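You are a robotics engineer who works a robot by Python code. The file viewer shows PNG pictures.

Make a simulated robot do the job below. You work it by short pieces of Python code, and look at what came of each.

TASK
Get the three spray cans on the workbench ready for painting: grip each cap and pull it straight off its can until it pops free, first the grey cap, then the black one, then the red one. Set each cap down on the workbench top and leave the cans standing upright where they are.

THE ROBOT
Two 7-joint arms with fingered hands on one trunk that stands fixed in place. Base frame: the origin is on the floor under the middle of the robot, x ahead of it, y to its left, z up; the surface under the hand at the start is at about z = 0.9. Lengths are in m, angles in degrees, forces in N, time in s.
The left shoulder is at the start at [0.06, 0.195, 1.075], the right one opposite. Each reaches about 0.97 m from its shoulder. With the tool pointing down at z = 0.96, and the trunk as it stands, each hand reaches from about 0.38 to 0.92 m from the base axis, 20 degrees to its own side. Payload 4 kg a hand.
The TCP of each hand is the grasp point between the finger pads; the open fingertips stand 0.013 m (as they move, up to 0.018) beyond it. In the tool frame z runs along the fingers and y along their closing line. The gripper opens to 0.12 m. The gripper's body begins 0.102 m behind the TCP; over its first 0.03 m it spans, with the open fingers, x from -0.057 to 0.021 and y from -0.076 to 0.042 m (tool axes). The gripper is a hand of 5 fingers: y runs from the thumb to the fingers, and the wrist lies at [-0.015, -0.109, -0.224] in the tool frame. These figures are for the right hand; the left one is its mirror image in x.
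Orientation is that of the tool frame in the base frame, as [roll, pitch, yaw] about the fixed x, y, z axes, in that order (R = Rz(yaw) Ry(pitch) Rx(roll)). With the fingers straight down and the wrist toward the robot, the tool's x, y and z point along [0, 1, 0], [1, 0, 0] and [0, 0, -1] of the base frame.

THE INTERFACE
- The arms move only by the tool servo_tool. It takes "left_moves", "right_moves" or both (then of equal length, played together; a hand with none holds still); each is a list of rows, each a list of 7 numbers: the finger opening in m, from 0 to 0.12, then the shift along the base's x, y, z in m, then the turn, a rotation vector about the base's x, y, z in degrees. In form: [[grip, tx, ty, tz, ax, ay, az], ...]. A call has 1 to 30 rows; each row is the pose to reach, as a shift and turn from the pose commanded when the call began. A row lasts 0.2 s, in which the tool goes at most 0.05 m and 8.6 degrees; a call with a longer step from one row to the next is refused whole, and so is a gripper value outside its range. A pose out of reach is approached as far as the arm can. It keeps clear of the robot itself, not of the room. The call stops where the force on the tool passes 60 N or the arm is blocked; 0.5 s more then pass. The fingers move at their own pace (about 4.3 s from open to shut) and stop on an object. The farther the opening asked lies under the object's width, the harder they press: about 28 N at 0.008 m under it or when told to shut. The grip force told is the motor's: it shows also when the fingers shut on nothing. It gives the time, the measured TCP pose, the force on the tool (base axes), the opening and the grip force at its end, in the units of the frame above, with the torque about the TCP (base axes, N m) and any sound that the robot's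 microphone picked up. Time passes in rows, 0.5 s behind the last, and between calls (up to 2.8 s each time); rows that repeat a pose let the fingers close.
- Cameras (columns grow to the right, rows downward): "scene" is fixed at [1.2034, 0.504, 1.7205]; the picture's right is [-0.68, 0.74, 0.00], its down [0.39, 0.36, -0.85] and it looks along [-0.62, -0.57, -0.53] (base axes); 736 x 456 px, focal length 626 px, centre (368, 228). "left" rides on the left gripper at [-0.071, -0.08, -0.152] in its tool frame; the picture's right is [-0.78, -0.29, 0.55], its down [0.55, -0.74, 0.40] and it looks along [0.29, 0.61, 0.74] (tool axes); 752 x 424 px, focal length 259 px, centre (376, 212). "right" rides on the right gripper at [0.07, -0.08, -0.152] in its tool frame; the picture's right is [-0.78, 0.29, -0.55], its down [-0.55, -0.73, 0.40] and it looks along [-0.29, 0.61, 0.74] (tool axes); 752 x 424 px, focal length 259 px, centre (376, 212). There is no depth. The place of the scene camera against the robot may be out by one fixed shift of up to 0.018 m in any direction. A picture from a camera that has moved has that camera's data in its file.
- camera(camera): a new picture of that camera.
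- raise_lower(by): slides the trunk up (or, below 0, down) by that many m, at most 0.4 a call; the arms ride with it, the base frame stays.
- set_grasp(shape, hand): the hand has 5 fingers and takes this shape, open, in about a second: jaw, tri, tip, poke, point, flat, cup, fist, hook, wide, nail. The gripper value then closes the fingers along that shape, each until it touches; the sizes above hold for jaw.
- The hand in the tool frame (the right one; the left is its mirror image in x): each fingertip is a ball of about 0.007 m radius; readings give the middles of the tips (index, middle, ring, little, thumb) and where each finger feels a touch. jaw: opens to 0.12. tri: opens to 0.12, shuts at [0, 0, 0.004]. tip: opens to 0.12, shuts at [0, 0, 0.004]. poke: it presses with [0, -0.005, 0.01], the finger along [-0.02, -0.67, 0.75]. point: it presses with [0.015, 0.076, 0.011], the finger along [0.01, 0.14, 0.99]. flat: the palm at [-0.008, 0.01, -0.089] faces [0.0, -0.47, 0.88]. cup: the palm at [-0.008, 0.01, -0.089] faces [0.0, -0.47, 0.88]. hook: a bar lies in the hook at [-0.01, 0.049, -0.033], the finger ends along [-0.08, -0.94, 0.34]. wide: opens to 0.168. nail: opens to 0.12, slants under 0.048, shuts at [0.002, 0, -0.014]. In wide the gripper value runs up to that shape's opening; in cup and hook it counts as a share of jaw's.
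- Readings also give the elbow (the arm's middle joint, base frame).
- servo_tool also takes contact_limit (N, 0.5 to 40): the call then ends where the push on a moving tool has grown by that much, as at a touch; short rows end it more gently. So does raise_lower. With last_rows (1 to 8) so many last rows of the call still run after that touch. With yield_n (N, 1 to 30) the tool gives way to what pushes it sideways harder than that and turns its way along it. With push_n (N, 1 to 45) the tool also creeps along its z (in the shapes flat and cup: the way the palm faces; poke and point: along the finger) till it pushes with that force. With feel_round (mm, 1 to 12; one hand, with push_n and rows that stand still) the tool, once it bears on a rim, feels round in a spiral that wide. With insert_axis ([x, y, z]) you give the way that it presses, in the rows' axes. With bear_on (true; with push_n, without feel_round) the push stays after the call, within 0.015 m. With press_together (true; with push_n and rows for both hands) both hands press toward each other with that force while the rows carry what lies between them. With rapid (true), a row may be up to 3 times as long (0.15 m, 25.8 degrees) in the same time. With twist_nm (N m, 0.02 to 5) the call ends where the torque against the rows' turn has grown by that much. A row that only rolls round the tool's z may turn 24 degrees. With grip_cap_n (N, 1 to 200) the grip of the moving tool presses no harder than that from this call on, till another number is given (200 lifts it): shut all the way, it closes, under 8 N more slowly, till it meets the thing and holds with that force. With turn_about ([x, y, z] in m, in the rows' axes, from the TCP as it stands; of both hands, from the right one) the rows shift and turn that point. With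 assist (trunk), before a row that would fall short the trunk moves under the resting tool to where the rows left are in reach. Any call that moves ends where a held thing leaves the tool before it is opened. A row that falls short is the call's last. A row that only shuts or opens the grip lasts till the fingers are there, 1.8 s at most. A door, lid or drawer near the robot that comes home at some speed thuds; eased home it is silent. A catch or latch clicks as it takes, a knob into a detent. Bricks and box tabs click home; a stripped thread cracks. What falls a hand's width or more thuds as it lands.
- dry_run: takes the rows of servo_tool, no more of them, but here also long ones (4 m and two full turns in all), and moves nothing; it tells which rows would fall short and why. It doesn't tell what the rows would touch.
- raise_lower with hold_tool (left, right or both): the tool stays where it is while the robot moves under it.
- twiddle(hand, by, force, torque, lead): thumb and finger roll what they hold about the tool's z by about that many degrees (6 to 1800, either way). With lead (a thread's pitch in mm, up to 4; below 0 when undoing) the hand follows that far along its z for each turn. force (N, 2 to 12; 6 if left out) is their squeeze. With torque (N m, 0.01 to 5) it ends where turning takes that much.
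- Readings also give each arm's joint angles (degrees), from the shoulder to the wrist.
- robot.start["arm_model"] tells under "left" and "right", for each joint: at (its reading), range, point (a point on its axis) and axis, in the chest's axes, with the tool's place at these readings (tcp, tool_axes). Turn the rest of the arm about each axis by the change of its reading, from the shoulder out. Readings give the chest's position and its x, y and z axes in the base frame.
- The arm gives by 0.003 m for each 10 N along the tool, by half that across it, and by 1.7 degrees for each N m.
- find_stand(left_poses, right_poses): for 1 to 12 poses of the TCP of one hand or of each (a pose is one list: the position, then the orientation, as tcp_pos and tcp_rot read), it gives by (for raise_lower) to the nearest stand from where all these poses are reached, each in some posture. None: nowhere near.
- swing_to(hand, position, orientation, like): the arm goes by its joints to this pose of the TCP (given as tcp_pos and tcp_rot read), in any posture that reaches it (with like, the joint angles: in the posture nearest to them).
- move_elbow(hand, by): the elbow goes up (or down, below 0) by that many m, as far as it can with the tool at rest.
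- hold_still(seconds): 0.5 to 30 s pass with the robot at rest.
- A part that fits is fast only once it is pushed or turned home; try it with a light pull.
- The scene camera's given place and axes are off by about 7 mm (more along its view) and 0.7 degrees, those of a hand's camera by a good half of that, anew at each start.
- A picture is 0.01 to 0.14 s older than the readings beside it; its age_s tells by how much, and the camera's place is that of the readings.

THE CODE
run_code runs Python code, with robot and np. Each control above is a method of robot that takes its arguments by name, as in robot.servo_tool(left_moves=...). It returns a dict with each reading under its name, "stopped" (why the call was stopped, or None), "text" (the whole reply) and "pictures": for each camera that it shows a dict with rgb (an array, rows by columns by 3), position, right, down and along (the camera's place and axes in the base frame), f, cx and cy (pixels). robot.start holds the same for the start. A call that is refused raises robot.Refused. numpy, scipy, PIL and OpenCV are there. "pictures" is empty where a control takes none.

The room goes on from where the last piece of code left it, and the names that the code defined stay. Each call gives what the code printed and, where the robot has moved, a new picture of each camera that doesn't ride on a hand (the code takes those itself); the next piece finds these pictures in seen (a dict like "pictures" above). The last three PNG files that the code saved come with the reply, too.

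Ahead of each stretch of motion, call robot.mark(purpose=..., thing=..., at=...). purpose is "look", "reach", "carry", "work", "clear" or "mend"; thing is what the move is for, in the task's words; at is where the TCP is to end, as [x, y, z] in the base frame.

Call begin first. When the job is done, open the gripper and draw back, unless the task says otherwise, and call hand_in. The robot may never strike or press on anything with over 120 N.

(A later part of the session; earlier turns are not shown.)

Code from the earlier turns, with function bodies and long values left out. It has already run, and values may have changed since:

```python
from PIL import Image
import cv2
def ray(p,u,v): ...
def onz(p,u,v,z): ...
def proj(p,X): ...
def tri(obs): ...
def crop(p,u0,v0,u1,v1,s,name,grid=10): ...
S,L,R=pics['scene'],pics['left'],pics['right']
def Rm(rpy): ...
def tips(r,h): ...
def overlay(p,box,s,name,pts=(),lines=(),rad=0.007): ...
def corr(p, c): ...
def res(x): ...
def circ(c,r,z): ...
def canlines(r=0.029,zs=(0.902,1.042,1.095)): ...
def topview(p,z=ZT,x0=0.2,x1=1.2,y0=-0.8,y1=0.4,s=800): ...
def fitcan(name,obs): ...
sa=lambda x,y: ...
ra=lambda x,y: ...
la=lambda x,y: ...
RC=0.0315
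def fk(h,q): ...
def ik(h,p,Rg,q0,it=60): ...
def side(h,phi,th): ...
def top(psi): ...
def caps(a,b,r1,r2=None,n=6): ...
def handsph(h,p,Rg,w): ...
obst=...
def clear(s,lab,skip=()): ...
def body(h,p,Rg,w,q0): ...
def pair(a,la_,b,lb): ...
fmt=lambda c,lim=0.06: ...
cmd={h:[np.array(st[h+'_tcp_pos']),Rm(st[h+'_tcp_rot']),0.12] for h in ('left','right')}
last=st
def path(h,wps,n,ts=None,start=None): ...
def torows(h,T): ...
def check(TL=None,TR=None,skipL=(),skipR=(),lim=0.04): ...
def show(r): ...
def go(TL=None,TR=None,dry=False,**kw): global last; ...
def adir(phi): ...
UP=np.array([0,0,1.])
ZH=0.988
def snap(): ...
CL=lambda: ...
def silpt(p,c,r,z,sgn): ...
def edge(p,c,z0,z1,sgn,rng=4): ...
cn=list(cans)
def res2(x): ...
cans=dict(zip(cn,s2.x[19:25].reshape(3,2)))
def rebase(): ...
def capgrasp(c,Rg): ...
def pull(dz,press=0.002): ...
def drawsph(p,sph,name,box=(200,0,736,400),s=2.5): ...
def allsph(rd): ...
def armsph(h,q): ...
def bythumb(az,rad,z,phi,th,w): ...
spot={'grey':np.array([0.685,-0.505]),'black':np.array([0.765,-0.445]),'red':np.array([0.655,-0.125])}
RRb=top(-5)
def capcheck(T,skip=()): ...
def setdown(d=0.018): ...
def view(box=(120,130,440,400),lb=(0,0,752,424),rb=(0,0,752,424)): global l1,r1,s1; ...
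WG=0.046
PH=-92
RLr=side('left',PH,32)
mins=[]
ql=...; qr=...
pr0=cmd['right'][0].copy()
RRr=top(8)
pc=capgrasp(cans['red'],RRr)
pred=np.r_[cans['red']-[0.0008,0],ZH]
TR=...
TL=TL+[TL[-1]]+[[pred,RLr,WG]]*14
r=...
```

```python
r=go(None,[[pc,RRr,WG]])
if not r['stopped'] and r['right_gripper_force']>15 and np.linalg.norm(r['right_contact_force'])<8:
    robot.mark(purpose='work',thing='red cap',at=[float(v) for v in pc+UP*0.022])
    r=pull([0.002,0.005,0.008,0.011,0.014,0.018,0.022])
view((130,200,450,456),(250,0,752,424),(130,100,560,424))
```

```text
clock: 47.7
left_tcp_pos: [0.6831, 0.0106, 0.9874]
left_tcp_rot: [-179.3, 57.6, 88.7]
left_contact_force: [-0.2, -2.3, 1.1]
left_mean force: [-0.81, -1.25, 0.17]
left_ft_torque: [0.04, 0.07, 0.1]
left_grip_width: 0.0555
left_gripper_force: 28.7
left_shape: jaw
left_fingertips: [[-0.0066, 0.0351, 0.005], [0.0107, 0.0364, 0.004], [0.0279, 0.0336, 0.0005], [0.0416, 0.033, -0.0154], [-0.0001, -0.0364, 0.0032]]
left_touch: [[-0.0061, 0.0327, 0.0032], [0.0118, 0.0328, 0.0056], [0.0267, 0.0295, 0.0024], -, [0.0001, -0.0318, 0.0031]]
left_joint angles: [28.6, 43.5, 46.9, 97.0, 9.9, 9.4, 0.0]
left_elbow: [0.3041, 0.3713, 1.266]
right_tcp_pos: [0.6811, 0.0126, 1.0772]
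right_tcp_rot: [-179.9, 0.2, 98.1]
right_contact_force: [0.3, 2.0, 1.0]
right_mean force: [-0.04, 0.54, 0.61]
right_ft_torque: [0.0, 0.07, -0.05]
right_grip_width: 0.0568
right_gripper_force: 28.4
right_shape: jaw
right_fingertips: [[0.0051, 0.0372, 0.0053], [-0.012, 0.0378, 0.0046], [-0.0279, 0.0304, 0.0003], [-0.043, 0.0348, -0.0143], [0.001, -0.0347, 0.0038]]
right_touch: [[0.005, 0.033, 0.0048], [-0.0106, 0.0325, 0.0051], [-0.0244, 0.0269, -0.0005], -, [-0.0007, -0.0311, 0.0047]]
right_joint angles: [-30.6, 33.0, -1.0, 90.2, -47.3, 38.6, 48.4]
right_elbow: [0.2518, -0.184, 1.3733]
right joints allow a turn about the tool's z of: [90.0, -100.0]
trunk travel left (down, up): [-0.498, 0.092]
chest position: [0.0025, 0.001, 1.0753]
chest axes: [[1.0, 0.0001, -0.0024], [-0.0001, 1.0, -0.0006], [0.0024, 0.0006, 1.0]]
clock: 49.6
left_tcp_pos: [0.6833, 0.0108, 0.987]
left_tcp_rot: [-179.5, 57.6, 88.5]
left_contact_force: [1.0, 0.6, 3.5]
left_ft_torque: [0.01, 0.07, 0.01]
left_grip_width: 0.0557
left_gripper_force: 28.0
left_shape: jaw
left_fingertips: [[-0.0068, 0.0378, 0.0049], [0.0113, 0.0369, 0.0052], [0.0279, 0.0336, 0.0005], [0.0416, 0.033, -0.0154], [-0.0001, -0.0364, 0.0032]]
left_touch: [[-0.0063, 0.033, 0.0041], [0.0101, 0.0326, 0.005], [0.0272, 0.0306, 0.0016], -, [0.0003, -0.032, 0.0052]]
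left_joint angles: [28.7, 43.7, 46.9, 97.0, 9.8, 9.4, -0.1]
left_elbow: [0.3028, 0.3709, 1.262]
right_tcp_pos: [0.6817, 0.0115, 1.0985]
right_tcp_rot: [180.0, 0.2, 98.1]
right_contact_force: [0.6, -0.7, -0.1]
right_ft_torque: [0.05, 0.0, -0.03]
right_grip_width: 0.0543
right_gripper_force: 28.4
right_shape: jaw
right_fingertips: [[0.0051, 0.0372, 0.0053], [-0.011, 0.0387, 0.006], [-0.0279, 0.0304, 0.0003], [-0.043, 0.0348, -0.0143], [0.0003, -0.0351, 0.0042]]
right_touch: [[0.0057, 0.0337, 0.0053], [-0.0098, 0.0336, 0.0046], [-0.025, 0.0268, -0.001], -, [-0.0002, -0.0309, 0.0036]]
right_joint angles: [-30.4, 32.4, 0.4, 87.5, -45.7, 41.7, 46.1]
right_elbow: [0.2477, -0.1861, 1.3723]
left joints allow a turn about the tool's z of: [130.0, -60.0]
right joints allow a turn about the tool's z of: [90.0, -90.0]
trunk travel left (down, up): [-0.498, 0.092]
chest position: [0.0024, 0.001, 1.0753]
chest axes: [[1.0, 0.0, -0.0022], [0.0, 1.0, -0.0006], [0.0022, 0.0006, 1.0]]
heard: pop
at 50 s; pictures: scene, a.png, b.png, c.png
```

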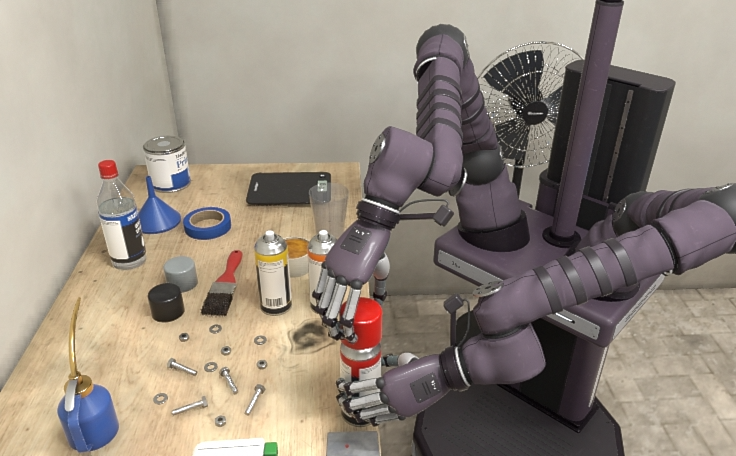

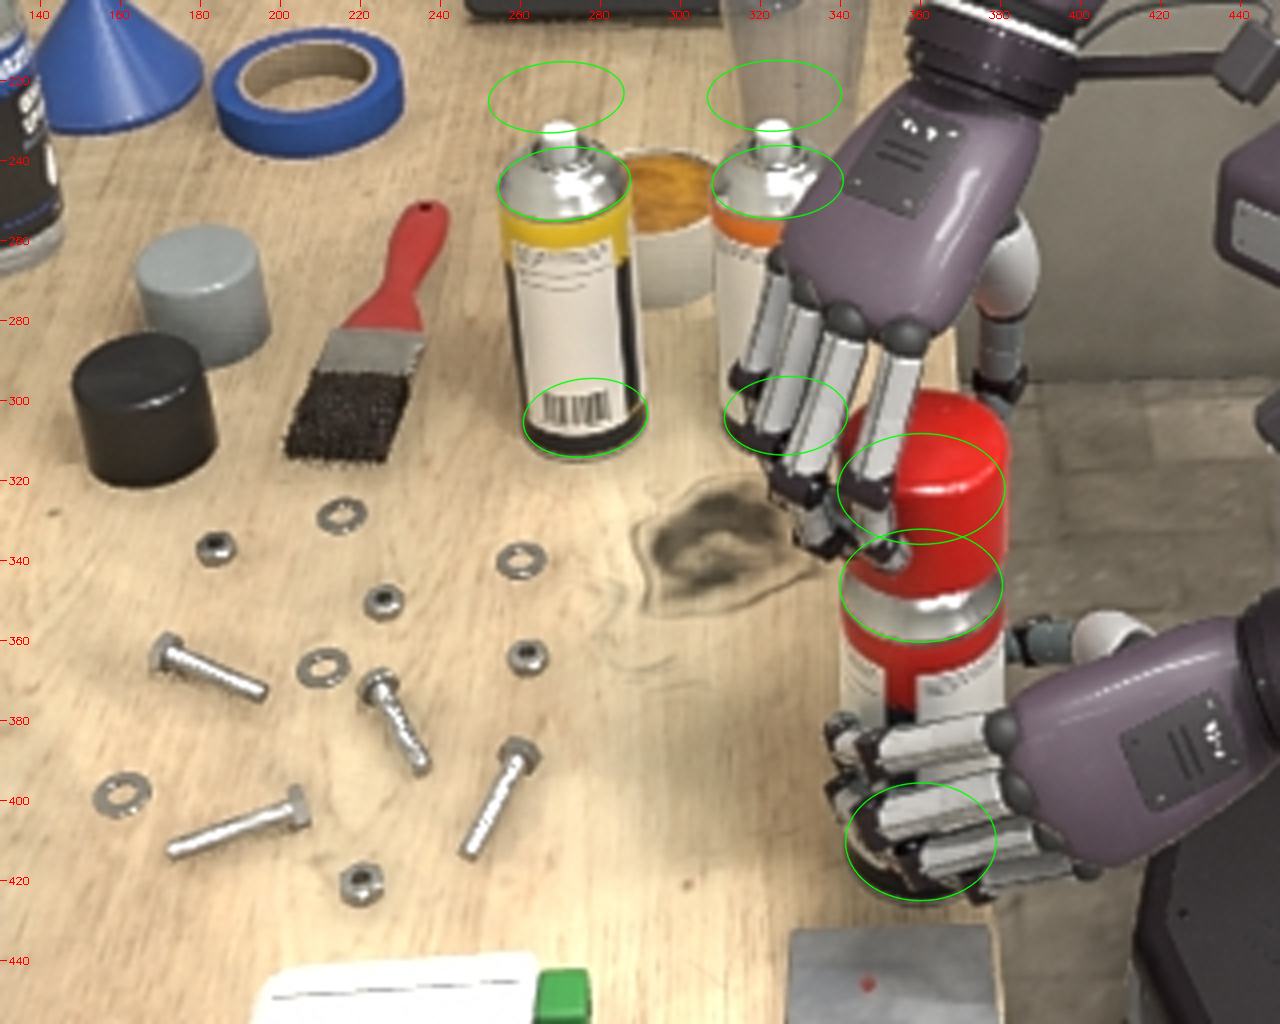

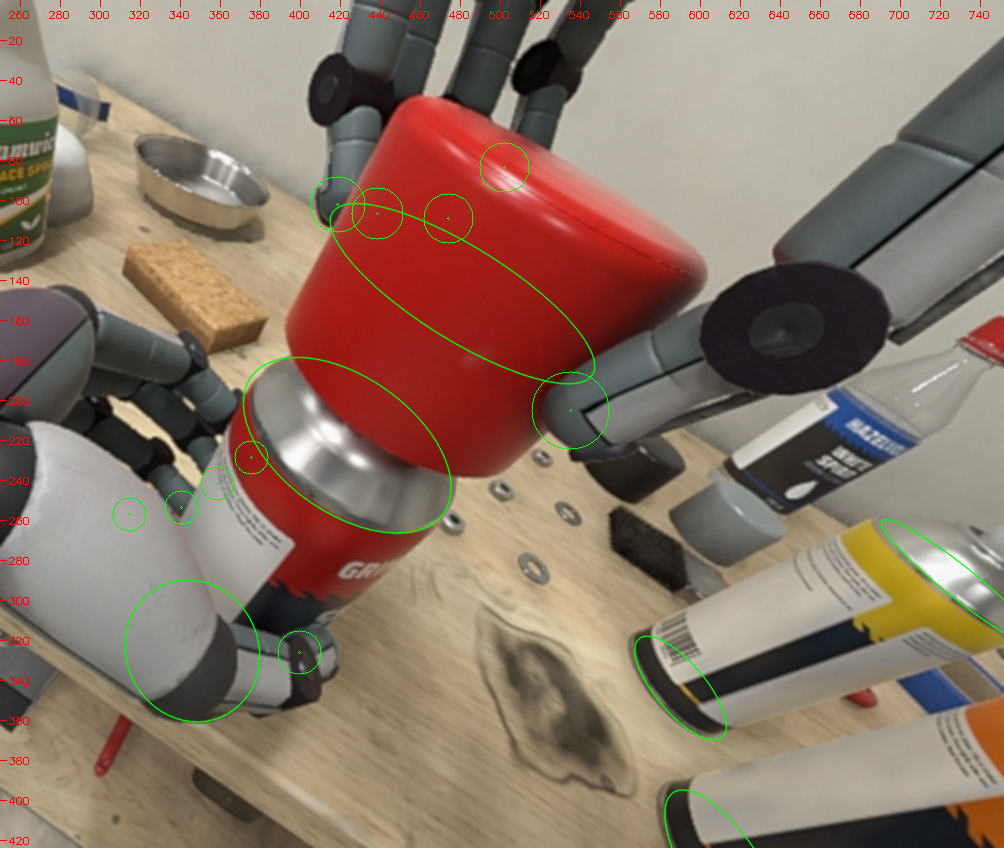

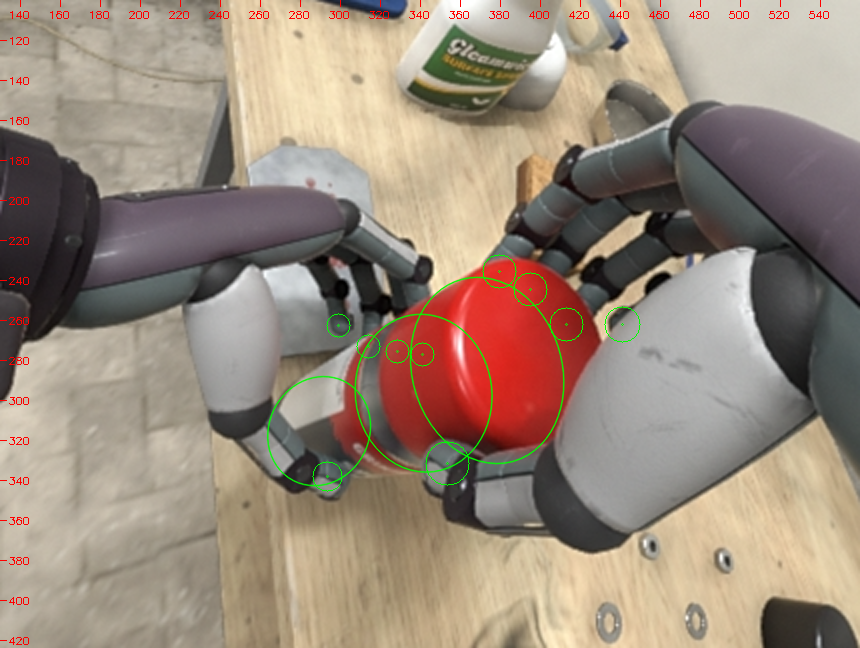

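```python
pl=cmd['left'][0].copy();pr0=cmd['right'][0].copy()
for k in cn: obst[k]=(*cans[k],RC,1.092)
spot['red']=np.array([0.685,-0.11])
TR=path('right',[(pr0+UP*0.044,RRr,WG),(np.r_[0.683,-0.045,1.155],RRr,WG),(np.r_[0.685,-0.103,1.11],RRr,WG),(np.r_[spot['red'],1.02],RRr,WG),(np.r_[spot['red'],0.940],RRr,WG)],21,ts=[0.17,0.34,0.53,0.77,1])
TL=[[pl,RLr,0.088]]*7+path('left',[(pl-adir(PH)*0.06+UP*0.03,RLr,0.088),(np.array([0.655,0.14,1.085]),RLr,0.088)],14,start=[pl,RLr,0.088])
check(TL,TR,lim=0.06);capcheck(TR);go(TL,TR,dry=True)
```

```text
0 L [0.682 0.009 0.986] red:9(thumb) bench:47(finger) | R [0.682 0.012 1.102] red:-2(finger) | pair 50 finger finger 
1 L [0.682 0.009 0.986] red:9(thumb) bench:47(finger) | R [0.682 0.012 1.109] red:1(finger) | pair 55 palm finger 
2 L [0.682 0.009 0.986] red:9(thumb) bench:47(finger) | R [0.682 0.012 1.119] red:10(finger) | pair 61 palm finger 
3 L [0.682 0.009 0.986] red:9(thumb) bench:47(finger) | R [0.682 0.012 1.13 ] red:21(finger) | pair 69 palm finger 
4 L [0.682 0.009 0.986] red:9(thumb) bench:47(finger) | R [0.682 0.012 1.14 ] red:31(finger) | pair 75 cam thumb 
5 L [0.682 0.009 0.986] red:9(thumb) bench:47(finger) | R [0.682 0.009 1.147] red:37(finger) | pair 78 cam thumb 
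6 L [0.682 0.009 0.986] red:9(thumb) bench:47(finger) | R [ 0.682 -0.012  1.152] red:42(finger) | pair 98 cam thumb 
7 L [0.682 0.011 0.987] red:9(thumb) bench:48(finger) | R [ 0.683 -0.04   1.155] red:49(finger) | pair 124 finger finger 
8 L [0.682 0.018 0.99 ] red:11(thumb) bench:50(finger) | R [ 0.684 -0.064  1.149] red:55(finger) | pair 138 finger finger 
9 L [0.683 0.028 0.994] red:12(finger) bench:55(finger) | R [ 0.685 -0.09   1.131]  | pair 142 finger finger 
10 L [0.683 0.041 1.   ] red:16(finger) | R [ 0.685 -0.103  1.108]  | pair 140 finger finger 
11 L [0.684 0.054 1.007] red:22(finger) | R [ 0.685 -0.107  1.084]  | pair 138 finger finger 
12 L [0.684 0.069 1.016] red:31(finger) | R [ 0.685 -0.109  1.057]  | pair 142 finger finger 
13 L [0.683 0.083 1.026] red:41(finger) | R [ 0.685 -0.11   1.031]  | pair 150 finger finger 
14 L [0.679 0.096 1.037] red:50(finger) | R [ 0.685 -0.11   1.009] red:58(palm) | pair 159 finger finger 
15 L [0.675 0.109 1.048] red:58(finger) | R [ 0.685 -0.11   0.989] red:57(palm) | pair 153 thumb cam 
16 L [0.669 0.119 1.059]  | R [ 0.685 -0.11   0.972] red:57(palm) bench:52(finger) | pair 147 thumb cam 
17 L [0.664 0.128 1.069]  | R [ 0.685 -0.11   0.959] grey:60(flange) red:56(cam) bench:39(finger) | pair 146 thumb cam 
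18 L [0.659 0.135 1.078]  | R [ 0.685 -0.11   0.949] grey:53(flange) red:53(cam) bench:29(finger) | pair 147 thumb cam 
19 L [0.656 0.139 1.083]  | R [ 0.685 -0.11   0.942] grey:49(flange) red:52(cam) bench:22(finger) | pair 149 thumb cam 
20 L [0.655 0.14  1.085]  | R [ 0.685 -0.11   0.94 ] grey:48(flange) red:52(cam) bench:20(finger) | pair 150 thumb cam 
cap clearance [-21, -14, -4, 7, 17, 24, 29, 32, 26, 36, 49, 52, 55, 56, 56, 56, 56, 56, 56, 56, 56]
every row is in reach
left fingertips at the last pose, as now bent (base frame): [[0.693, 0.132, 1.088], [0.693, 0.141, 1.073], [0.691, 0.155, 1.061], [0.69, 0.175, 1.058], [0.619, 0.139, 1.083]]
right fingertips at the last pose, as now bent (base frame): [[0.72, -0.098, 0.935], [0.724, -0.115, 0.935], [0.719, -0.132, 0.94], [0.724, -0.147, 0.955], [0.65, -0.114, 0.936]]
at 50 s; pictures: scene
```

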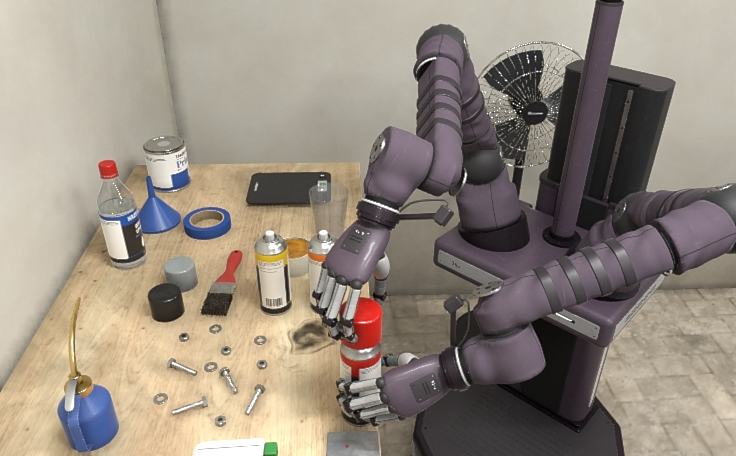

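```python
robot.mark(purpose='carry',thing='red cap',at=[0.685,-0.11,0.932])
r=go(TL,TR)
if not r['stopped']: r=setdown()
view((130,200,450,456))
```

```text
clock: 55.9
left_tcp_pos: [0.6561, 0.1415, 1.0857]
left_tcp_rot: [-179.5, 57.6, 88.5]
left_contact_force: [-0.3, 0.5, 0.5]
left_ft_torque: [-0.03, -0.04, 0.0]
left_grip_width: 0.0862
left_gripper_force: 0.1
left_shape: jaw
left_fingertips: [[-0.0062, 0.0516, 0.004], [0.011, 0.0504, 0.0054], [0.028, 0.0517, -0.0004], [0.0414, 0.0541, -0.0144], [0.0002, -0.0532, 0.0023]]
left_joint angles: [46.9, 30.9, 57.0, 94.2, 14.7, 29.4, -2.3]
left_elbow: [0.2187, 0.4135, 1.3057]
right_tcp_pos: [0.6845, -0.1089, 0.9388]
right_tcp_rot: [180.0, 0.2, 98.1]
right_contact_force: [-0.3, -0.1, -0.3]
right_ft_torque: [0.0, -0.04, 0.01]
right_grip_width: 0.0539
right_gripper_force: 28.1
right_shape: jaw
right_fingertips: [[0.0051, 0.0372, 0.0053], [-0.011, 0.0387, 0.006], [-0.0279, 0.0304, 0.0003], [-0.0424, 0.033, -0.0154], [0.0003, -0.0351, 0.0042]]
right_touch: [[0.0055, 0.0335, 0.0055], [-0.0102, 0.0334, 0.0062], [-0.0248, 0.027, -0.0001], -, [-0.0011, -0.0308, 0.0041]]
right_joint angles: [-29.1, 35.3, -20.7, 106.7, -53.7, 10.6, 51.4]
right_elbow: [0.2698, -0.1922, 1.361]
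left joints allow a turn about the tool's z of: [130.0, -130.0]
right joints allow a turn about the tool's z of: [140.0, -130.0]
trunk travel left (down, up): [-0.497, 0.093]
chest position: [0.0025, 0.0011, 1.0753]
chest axes: [[1.0, 0.0, -0.0023], [0.0, 1.0, -0.0007], [0.0023, 0.0007, 1.0]]
clock: 57.6
left_tcp_pos: [0.6558, 0.1413, 1.0857]
left_tcp_rot: [-179.5, 57.7, 88.6]
left_contact_force: [0.6, -0.4, -0.6]
left_ft_torque: [-0.02, 0.01, -0.03]
left_grip_width: 0.0862
left_gripper_force: 0.1
left_shape: jaw
left_fingertips: [[-0.0062, 0.0516, 0.004], [0.011, 0.0504, 0.0054], [0.028, 0.0517, -0.0004], [0.0414, 0.0541, -0.0144], [0.0002, -0.0532, 0.0023]]
left_joint angles: [47.0, 30.8, 57.0, 94.2, 14.7, 29.4, -2.3]
left_elbow: [0.2187, 0.4135, 1.3057]
right_tcp_pos: [0.6844, -0.109, 0.9311]
right_tcp_rot: [-179.9, 0.2, 98.1]
right_contact_force: [0.1, 0.4, 0.4]
right_ft_torque: [0.03, 0.01, 0.0]
right_grip_width: 0.0539
right_gripper_force: 27.8
right_shape: jaw
right_fingertips: [[0.0051, 0.0372, 0.0053], [-0.011, 0.0387, 0.006], [-0.0279, 0.0311, -0.0003], [-0.0428, 0.0346, -0.0159], [0.0003, -0.0351, 0.0042]]
right_touch: [[0.0063, 0.0324, 0.005], [-0.0098, 0.0334, 0.0044], [-0.0251, 0.0277, 0.0], -, [-0.0011, -0.0311, 0.004]]
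right_joint angles: [-29.8, 36.6, -22.4, 106.8, -53.9, 8.9, 52.1]
right_elbow: [0.2758, -0.1825, 1.3589]
right joints allow a turn about the tool's z of: [140.0, -130.0]
trunk travel left (down, up): [-0.497, 0.093]
chest position: [0.0024, 0.0011, 1.0752]
chest axes: [[1.0, 0.0, -0.0022], [0.0, 1.0, -0.0007], [0.0022, 0.0007, 1.0]]
stopped in row 6 (right hand): the force on the tool changed by as much as was asked; the commanded pose now lies on the row's line, as far along as the tool got
at 58 s; pictures: scene, a.png, b.png, c.png
```

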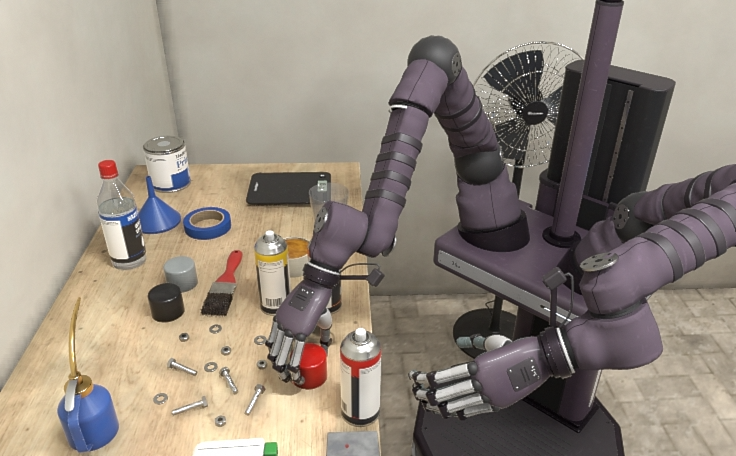

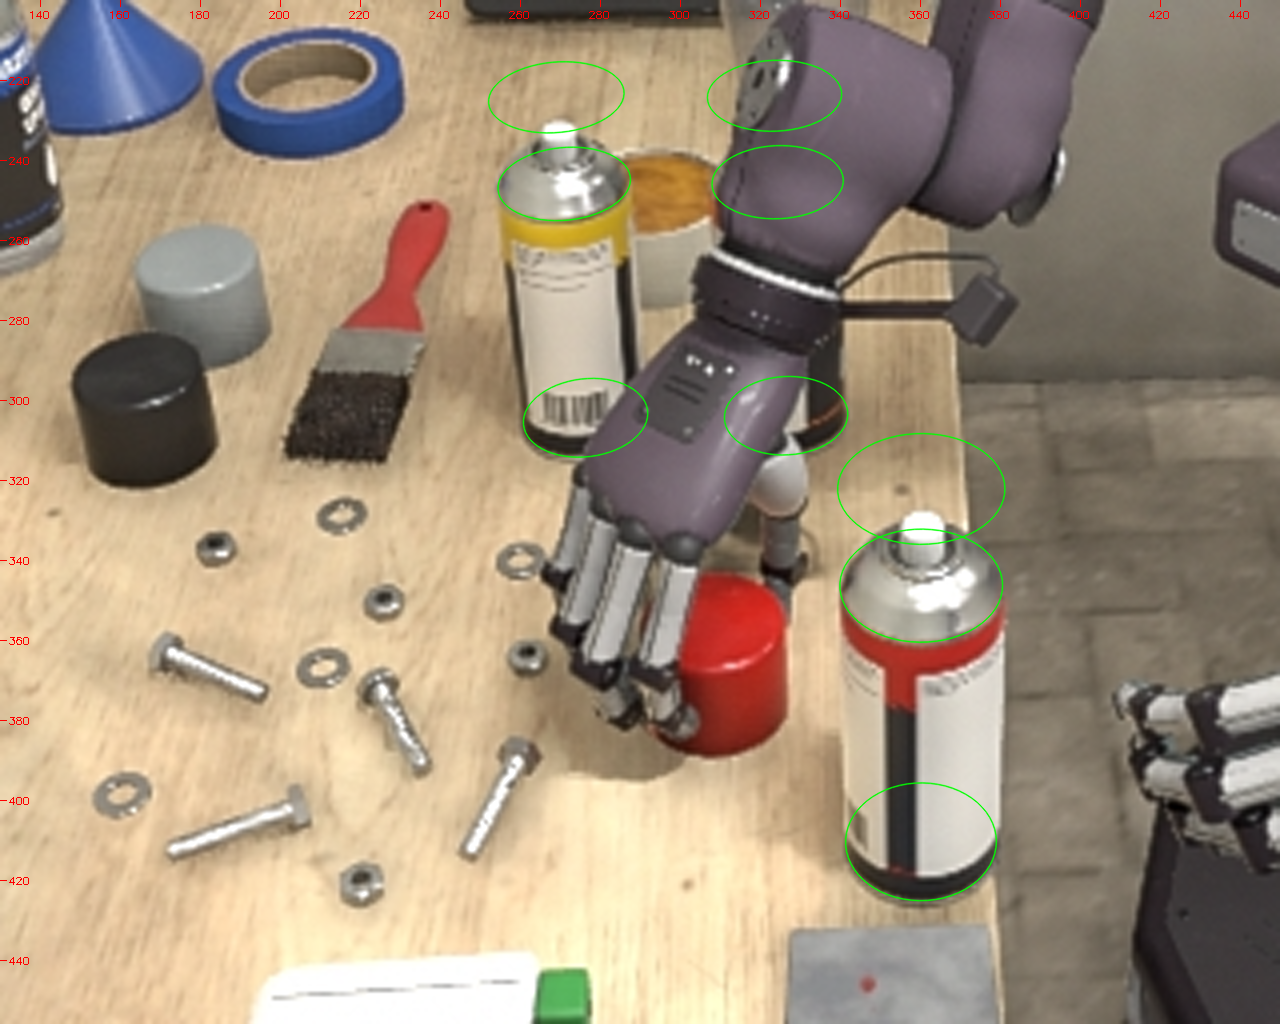

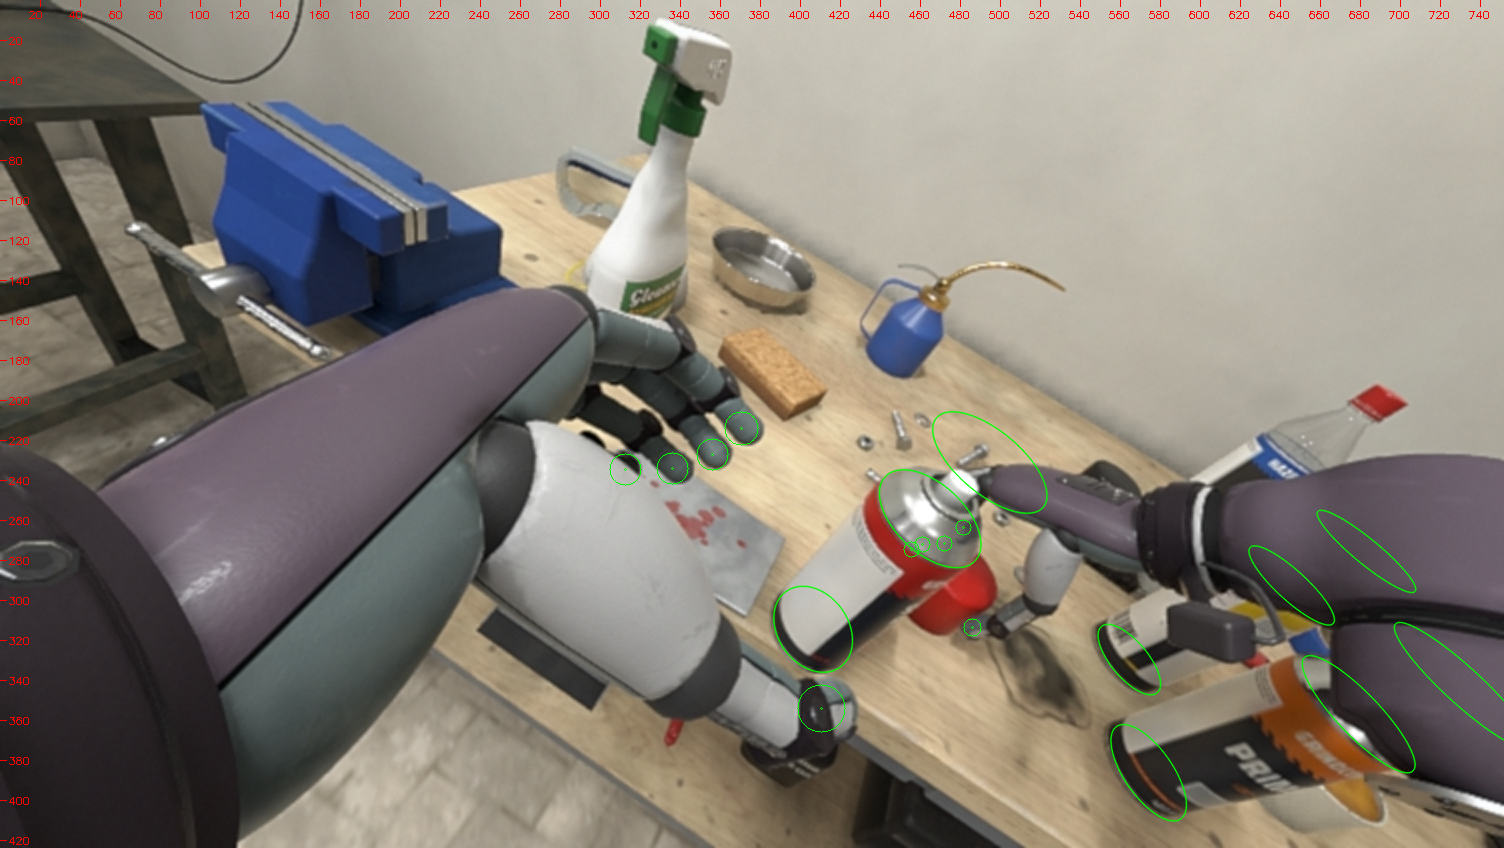

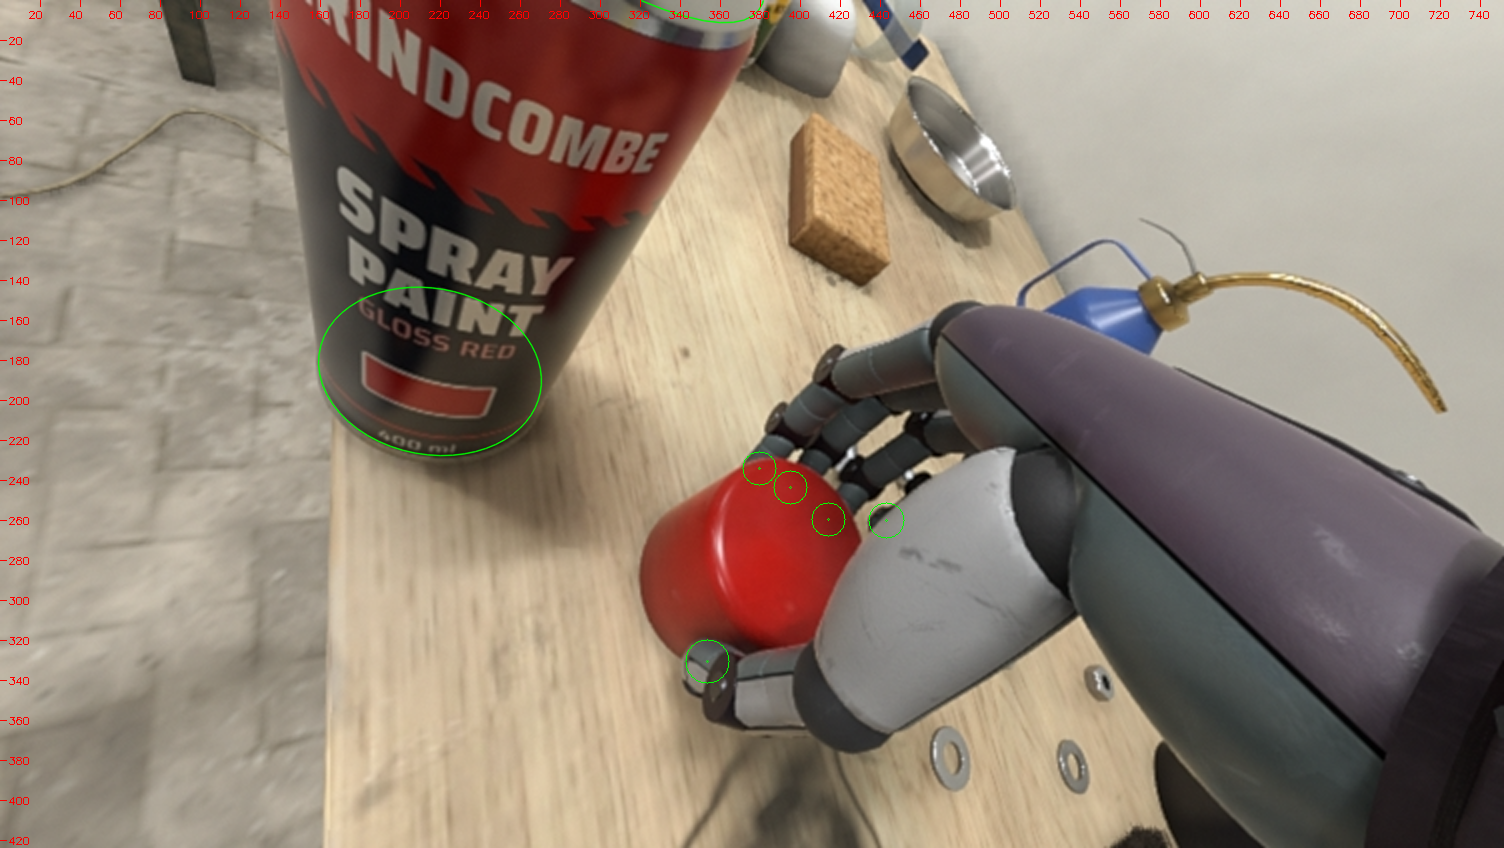

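```python
cmd['right'][1]=RRr
pr0=cmd['right'][0].copy()
end=np.array([0.665,-0.11,1.2])
TR=[[pr0,RRr,0.086]]+path('right',[(pr0+UP*0.07,RRr,0.086),(end,RRr,0.086)],11,start=[pr0,RRr,0.086])
check(None,TR,lim=0.06)
robot.mark(purpose='clear',thing='red cap',at=[float(v) for v in end])
r=go(None,TR)
s1,l1,r1=snap()
both=np.hstack([S['rgb'][120:456,30:400],s1['rgb'][120:456,30:400]])
Image.fromarray(cv2.resize(both,None,fx=2.2,fy=2.2,interpolation=cv2.INTER_CUBIC)).save('a.png')
overlay(l1,(0,0,752,424),2,'b.png');overlay(r1,(0,0,752,424),2,'c.png')
```

```text
0 L [0.655 0.14  1.085]  | R [ 0.684 -0.109  0.931] grey:43(flange) red:51(cam) bench:13(finger) | pair 148 thumb cam 
1 L [0.655 0.14  1.085]  | R [ 0.684 -0.109  0.937] grey:47(flange) red:52(cam) bench:19(finger) | pair 149 thumb cam 
2 L [0.655 0.14  1.085]  | R [ 0.684 -0.109  0.955] grey:58(flange) red:55(cam) bench:36(finger) | pair 151 thumb cam 
3 L [0.655 0.14  1.085]  | R [ 0.684 -0.109  0.98 ] red:56(palm) | pair 157 thumb cam 
4 L [0.655 0.14  1.085]  | R [ 0.684 -0.109  1.012] red:58(palm) | pair 170 thumb cam 
5 L [0.655 0.14  1.085]  | R [ 0.683 -0.109  1.048]  | pair 188 thumb cam 
6 L [0.655 0.14  1.085]  | R [ 0.681 -0.109  1.084]  | pair 207 finger finger 
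7 L [0.655 0.14  1.085]  | R [ 0.677 -0.109  1.119]  | pair 211 finger finger 
8 L [0.655 0.14  1.085]  | R [ 0.673 -0.11   1.151]  | pair 216 finger finger 
9 L [0.655 0.14  1.085]  | R [ 0.669 -0.11   1.177]  | pair 224 finger finger 
10 L [0.655 0.14  1.085]  | R [ 0.666 -0.11   1.194]  | pair 230 finger finger 
11 L [0.655 0.14  1.085]  | R [ 0.665 -0.11   1.2  ]  | pair 233 finger finger 
clock: 61.3
left_tcp_pos: [0.6557, 0.1412, 1.0858]
left_tcp_rot: [-179.6, 57.7, 88.4]
left_contact_force: [1.1, -0.2, -0.4]
left_ft_torque: [0.02, 0.0, 0.02]
left_grip_width: 0.0862
left_gripper_force: 0.1
left_shape: jaw
left_fingertips: [[-0.0062, 0.0516, 0.004], [0.011, 0.0504, 0.0054], [0.028, 0.0517, -0.0004], [0.0414, 0.0541, -0.0144], [0.0002, -0.0532, 0.0023]]
left_joint angles: [47.0, 30.8, 57.0, 94.2, 14.7, 29.4, -2.3]
left_elbow: [0.2187, 0.4135, 1.3057]
right_tcp_pos: [0.6655, -0.1095, 1.199]
right_tcp_rot: [180.0, 0.2, 98.1]
right_contact_force: [0.0, -0.5, -0.6]
right_ft_torque: [0.04, -0.01, 0.0]
right_grip_width: 0.0861
right_gripper_force: 0.0
right_shape: jaw
right_fingertips: [[0.0057, 0.0501, 0.0046], [-0.0119, 0.0503, 0.0047], [-0.0266, 0.0495, 0.0003], [-0.0433, 0.0531, -0.015], [0.0004, -0.0509, 0.0039]]
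right_joint angles: [-22.3, 20.7, 3.5, 82.2, -34.8, 52.0, 26.1]
right_elbow: [0.2072, -0.2462, 1.39]
right joints allow a turn about the tool's z of: [100.0, -80.0]
trunk travel left (down, up): [-0.497, 0.093]
chest position: [0.0023, 0.001, 1.0753]
chest axes: [[1.0, 0.0, -0.0021], [0.0, 1.0, -0.0006], [0.0021, 0.0006, 1.0]]
at 61 s; pictures: scene, a.png, b.png, c.png
```

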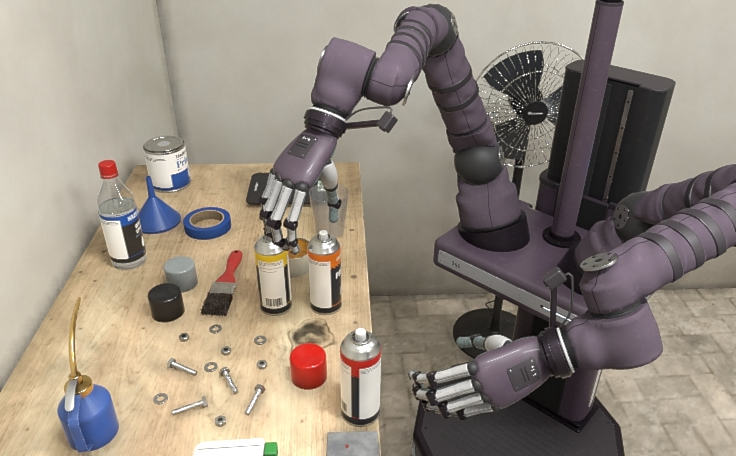

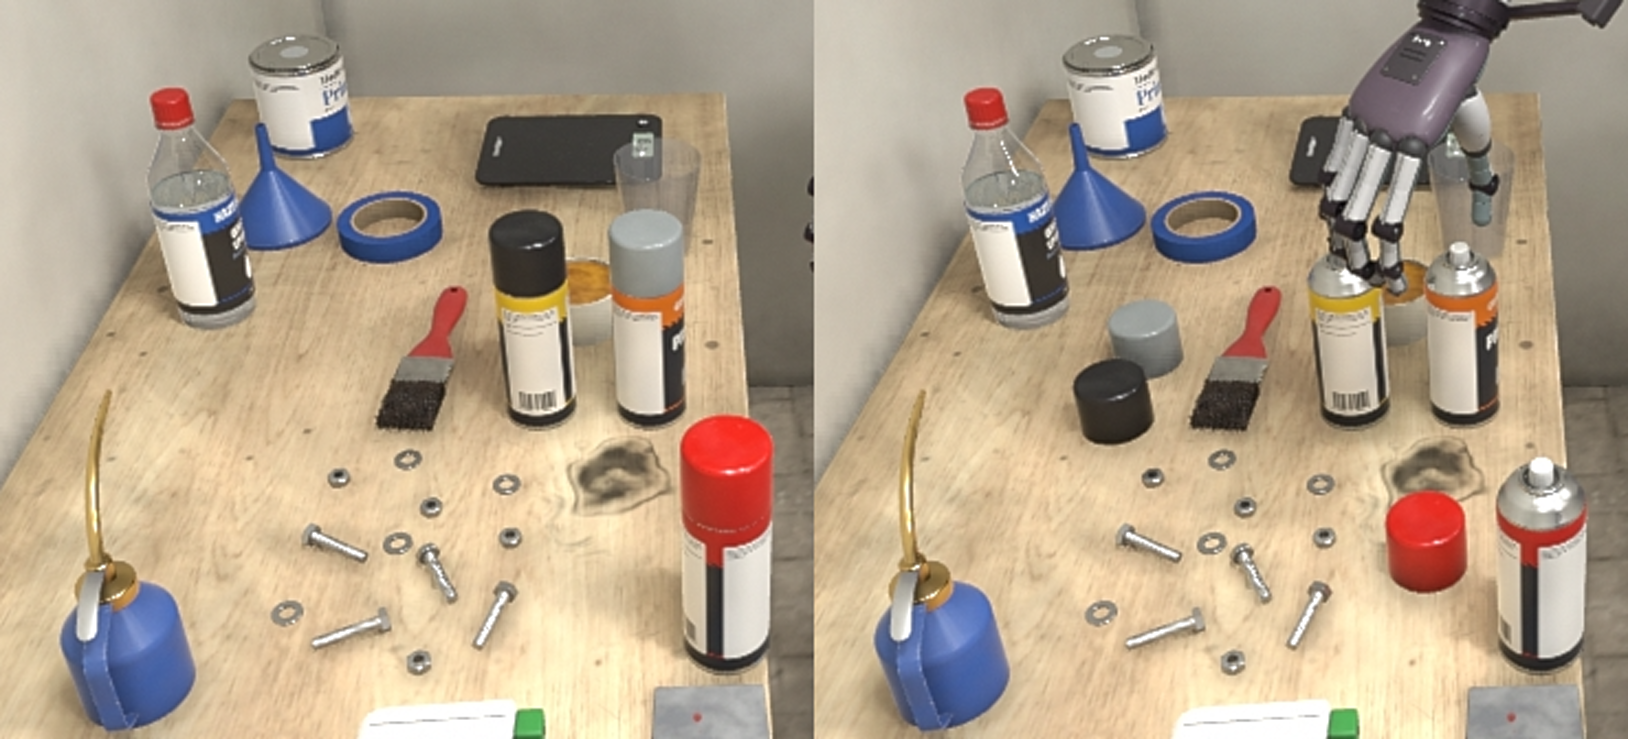

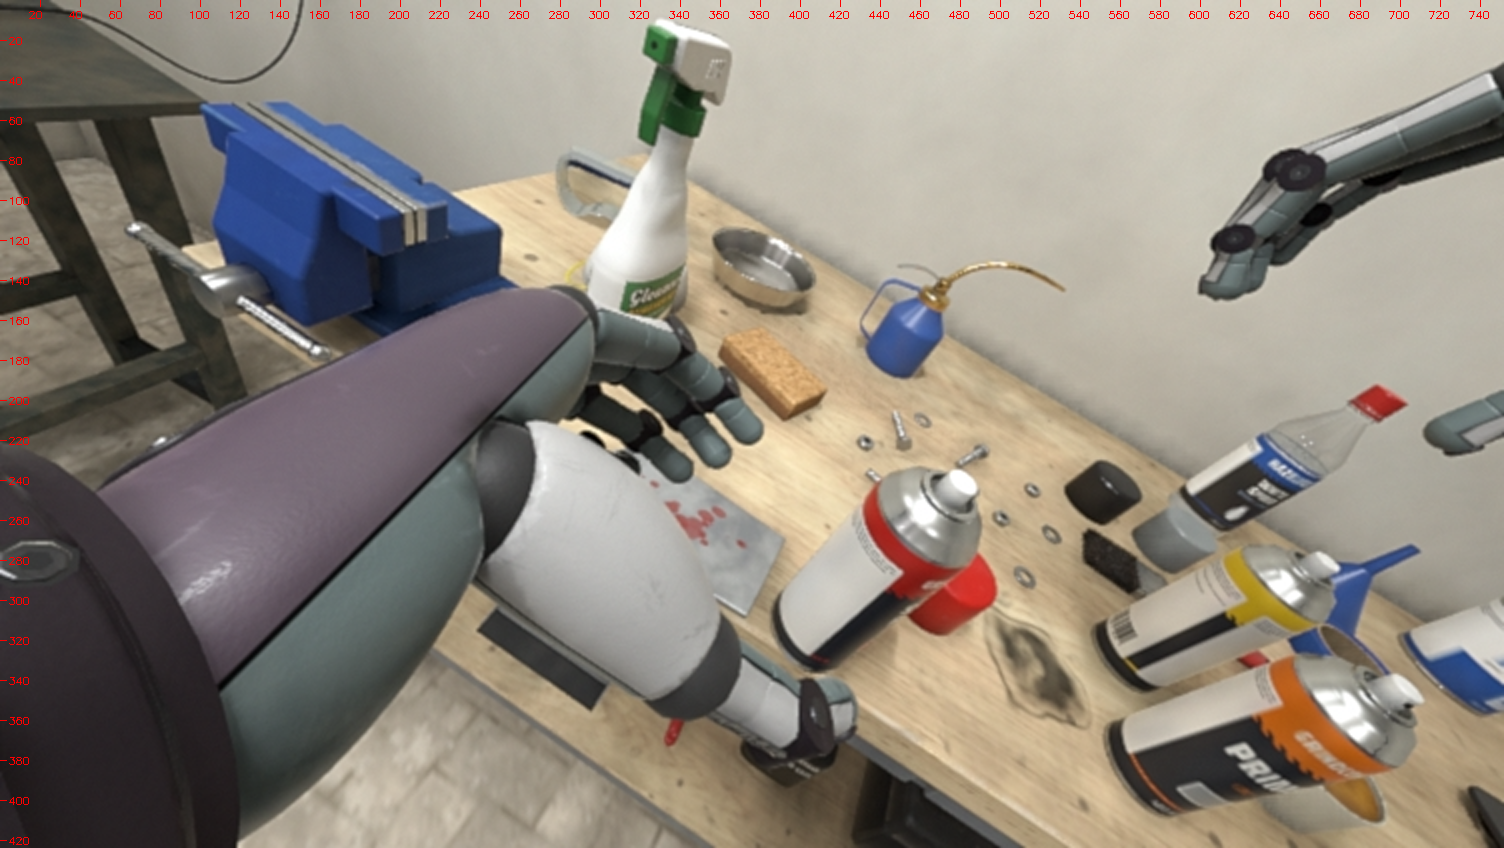

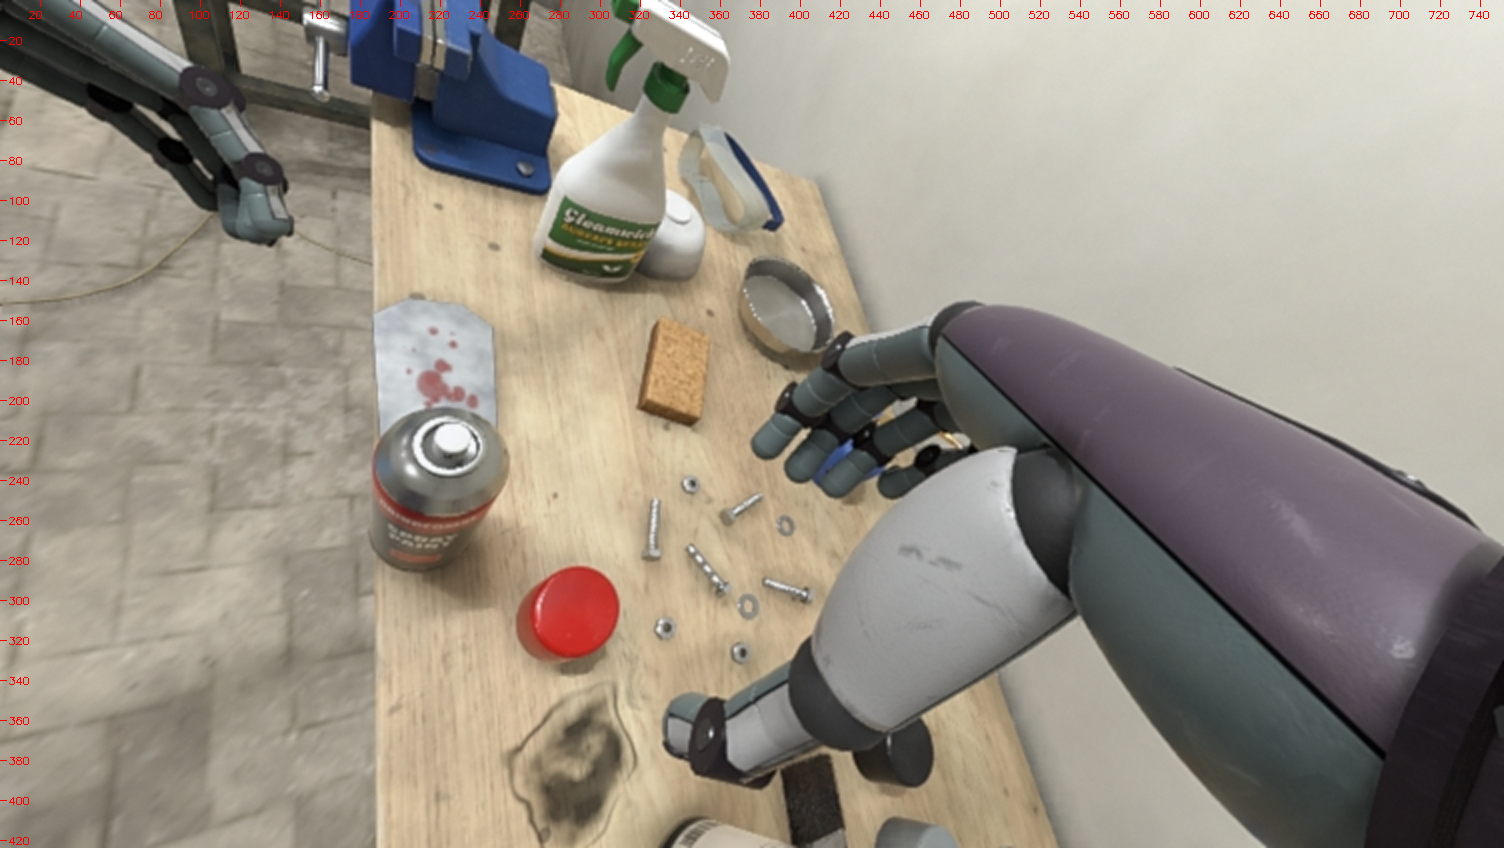

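Request:
hand_in()

```text
Handed in.
```

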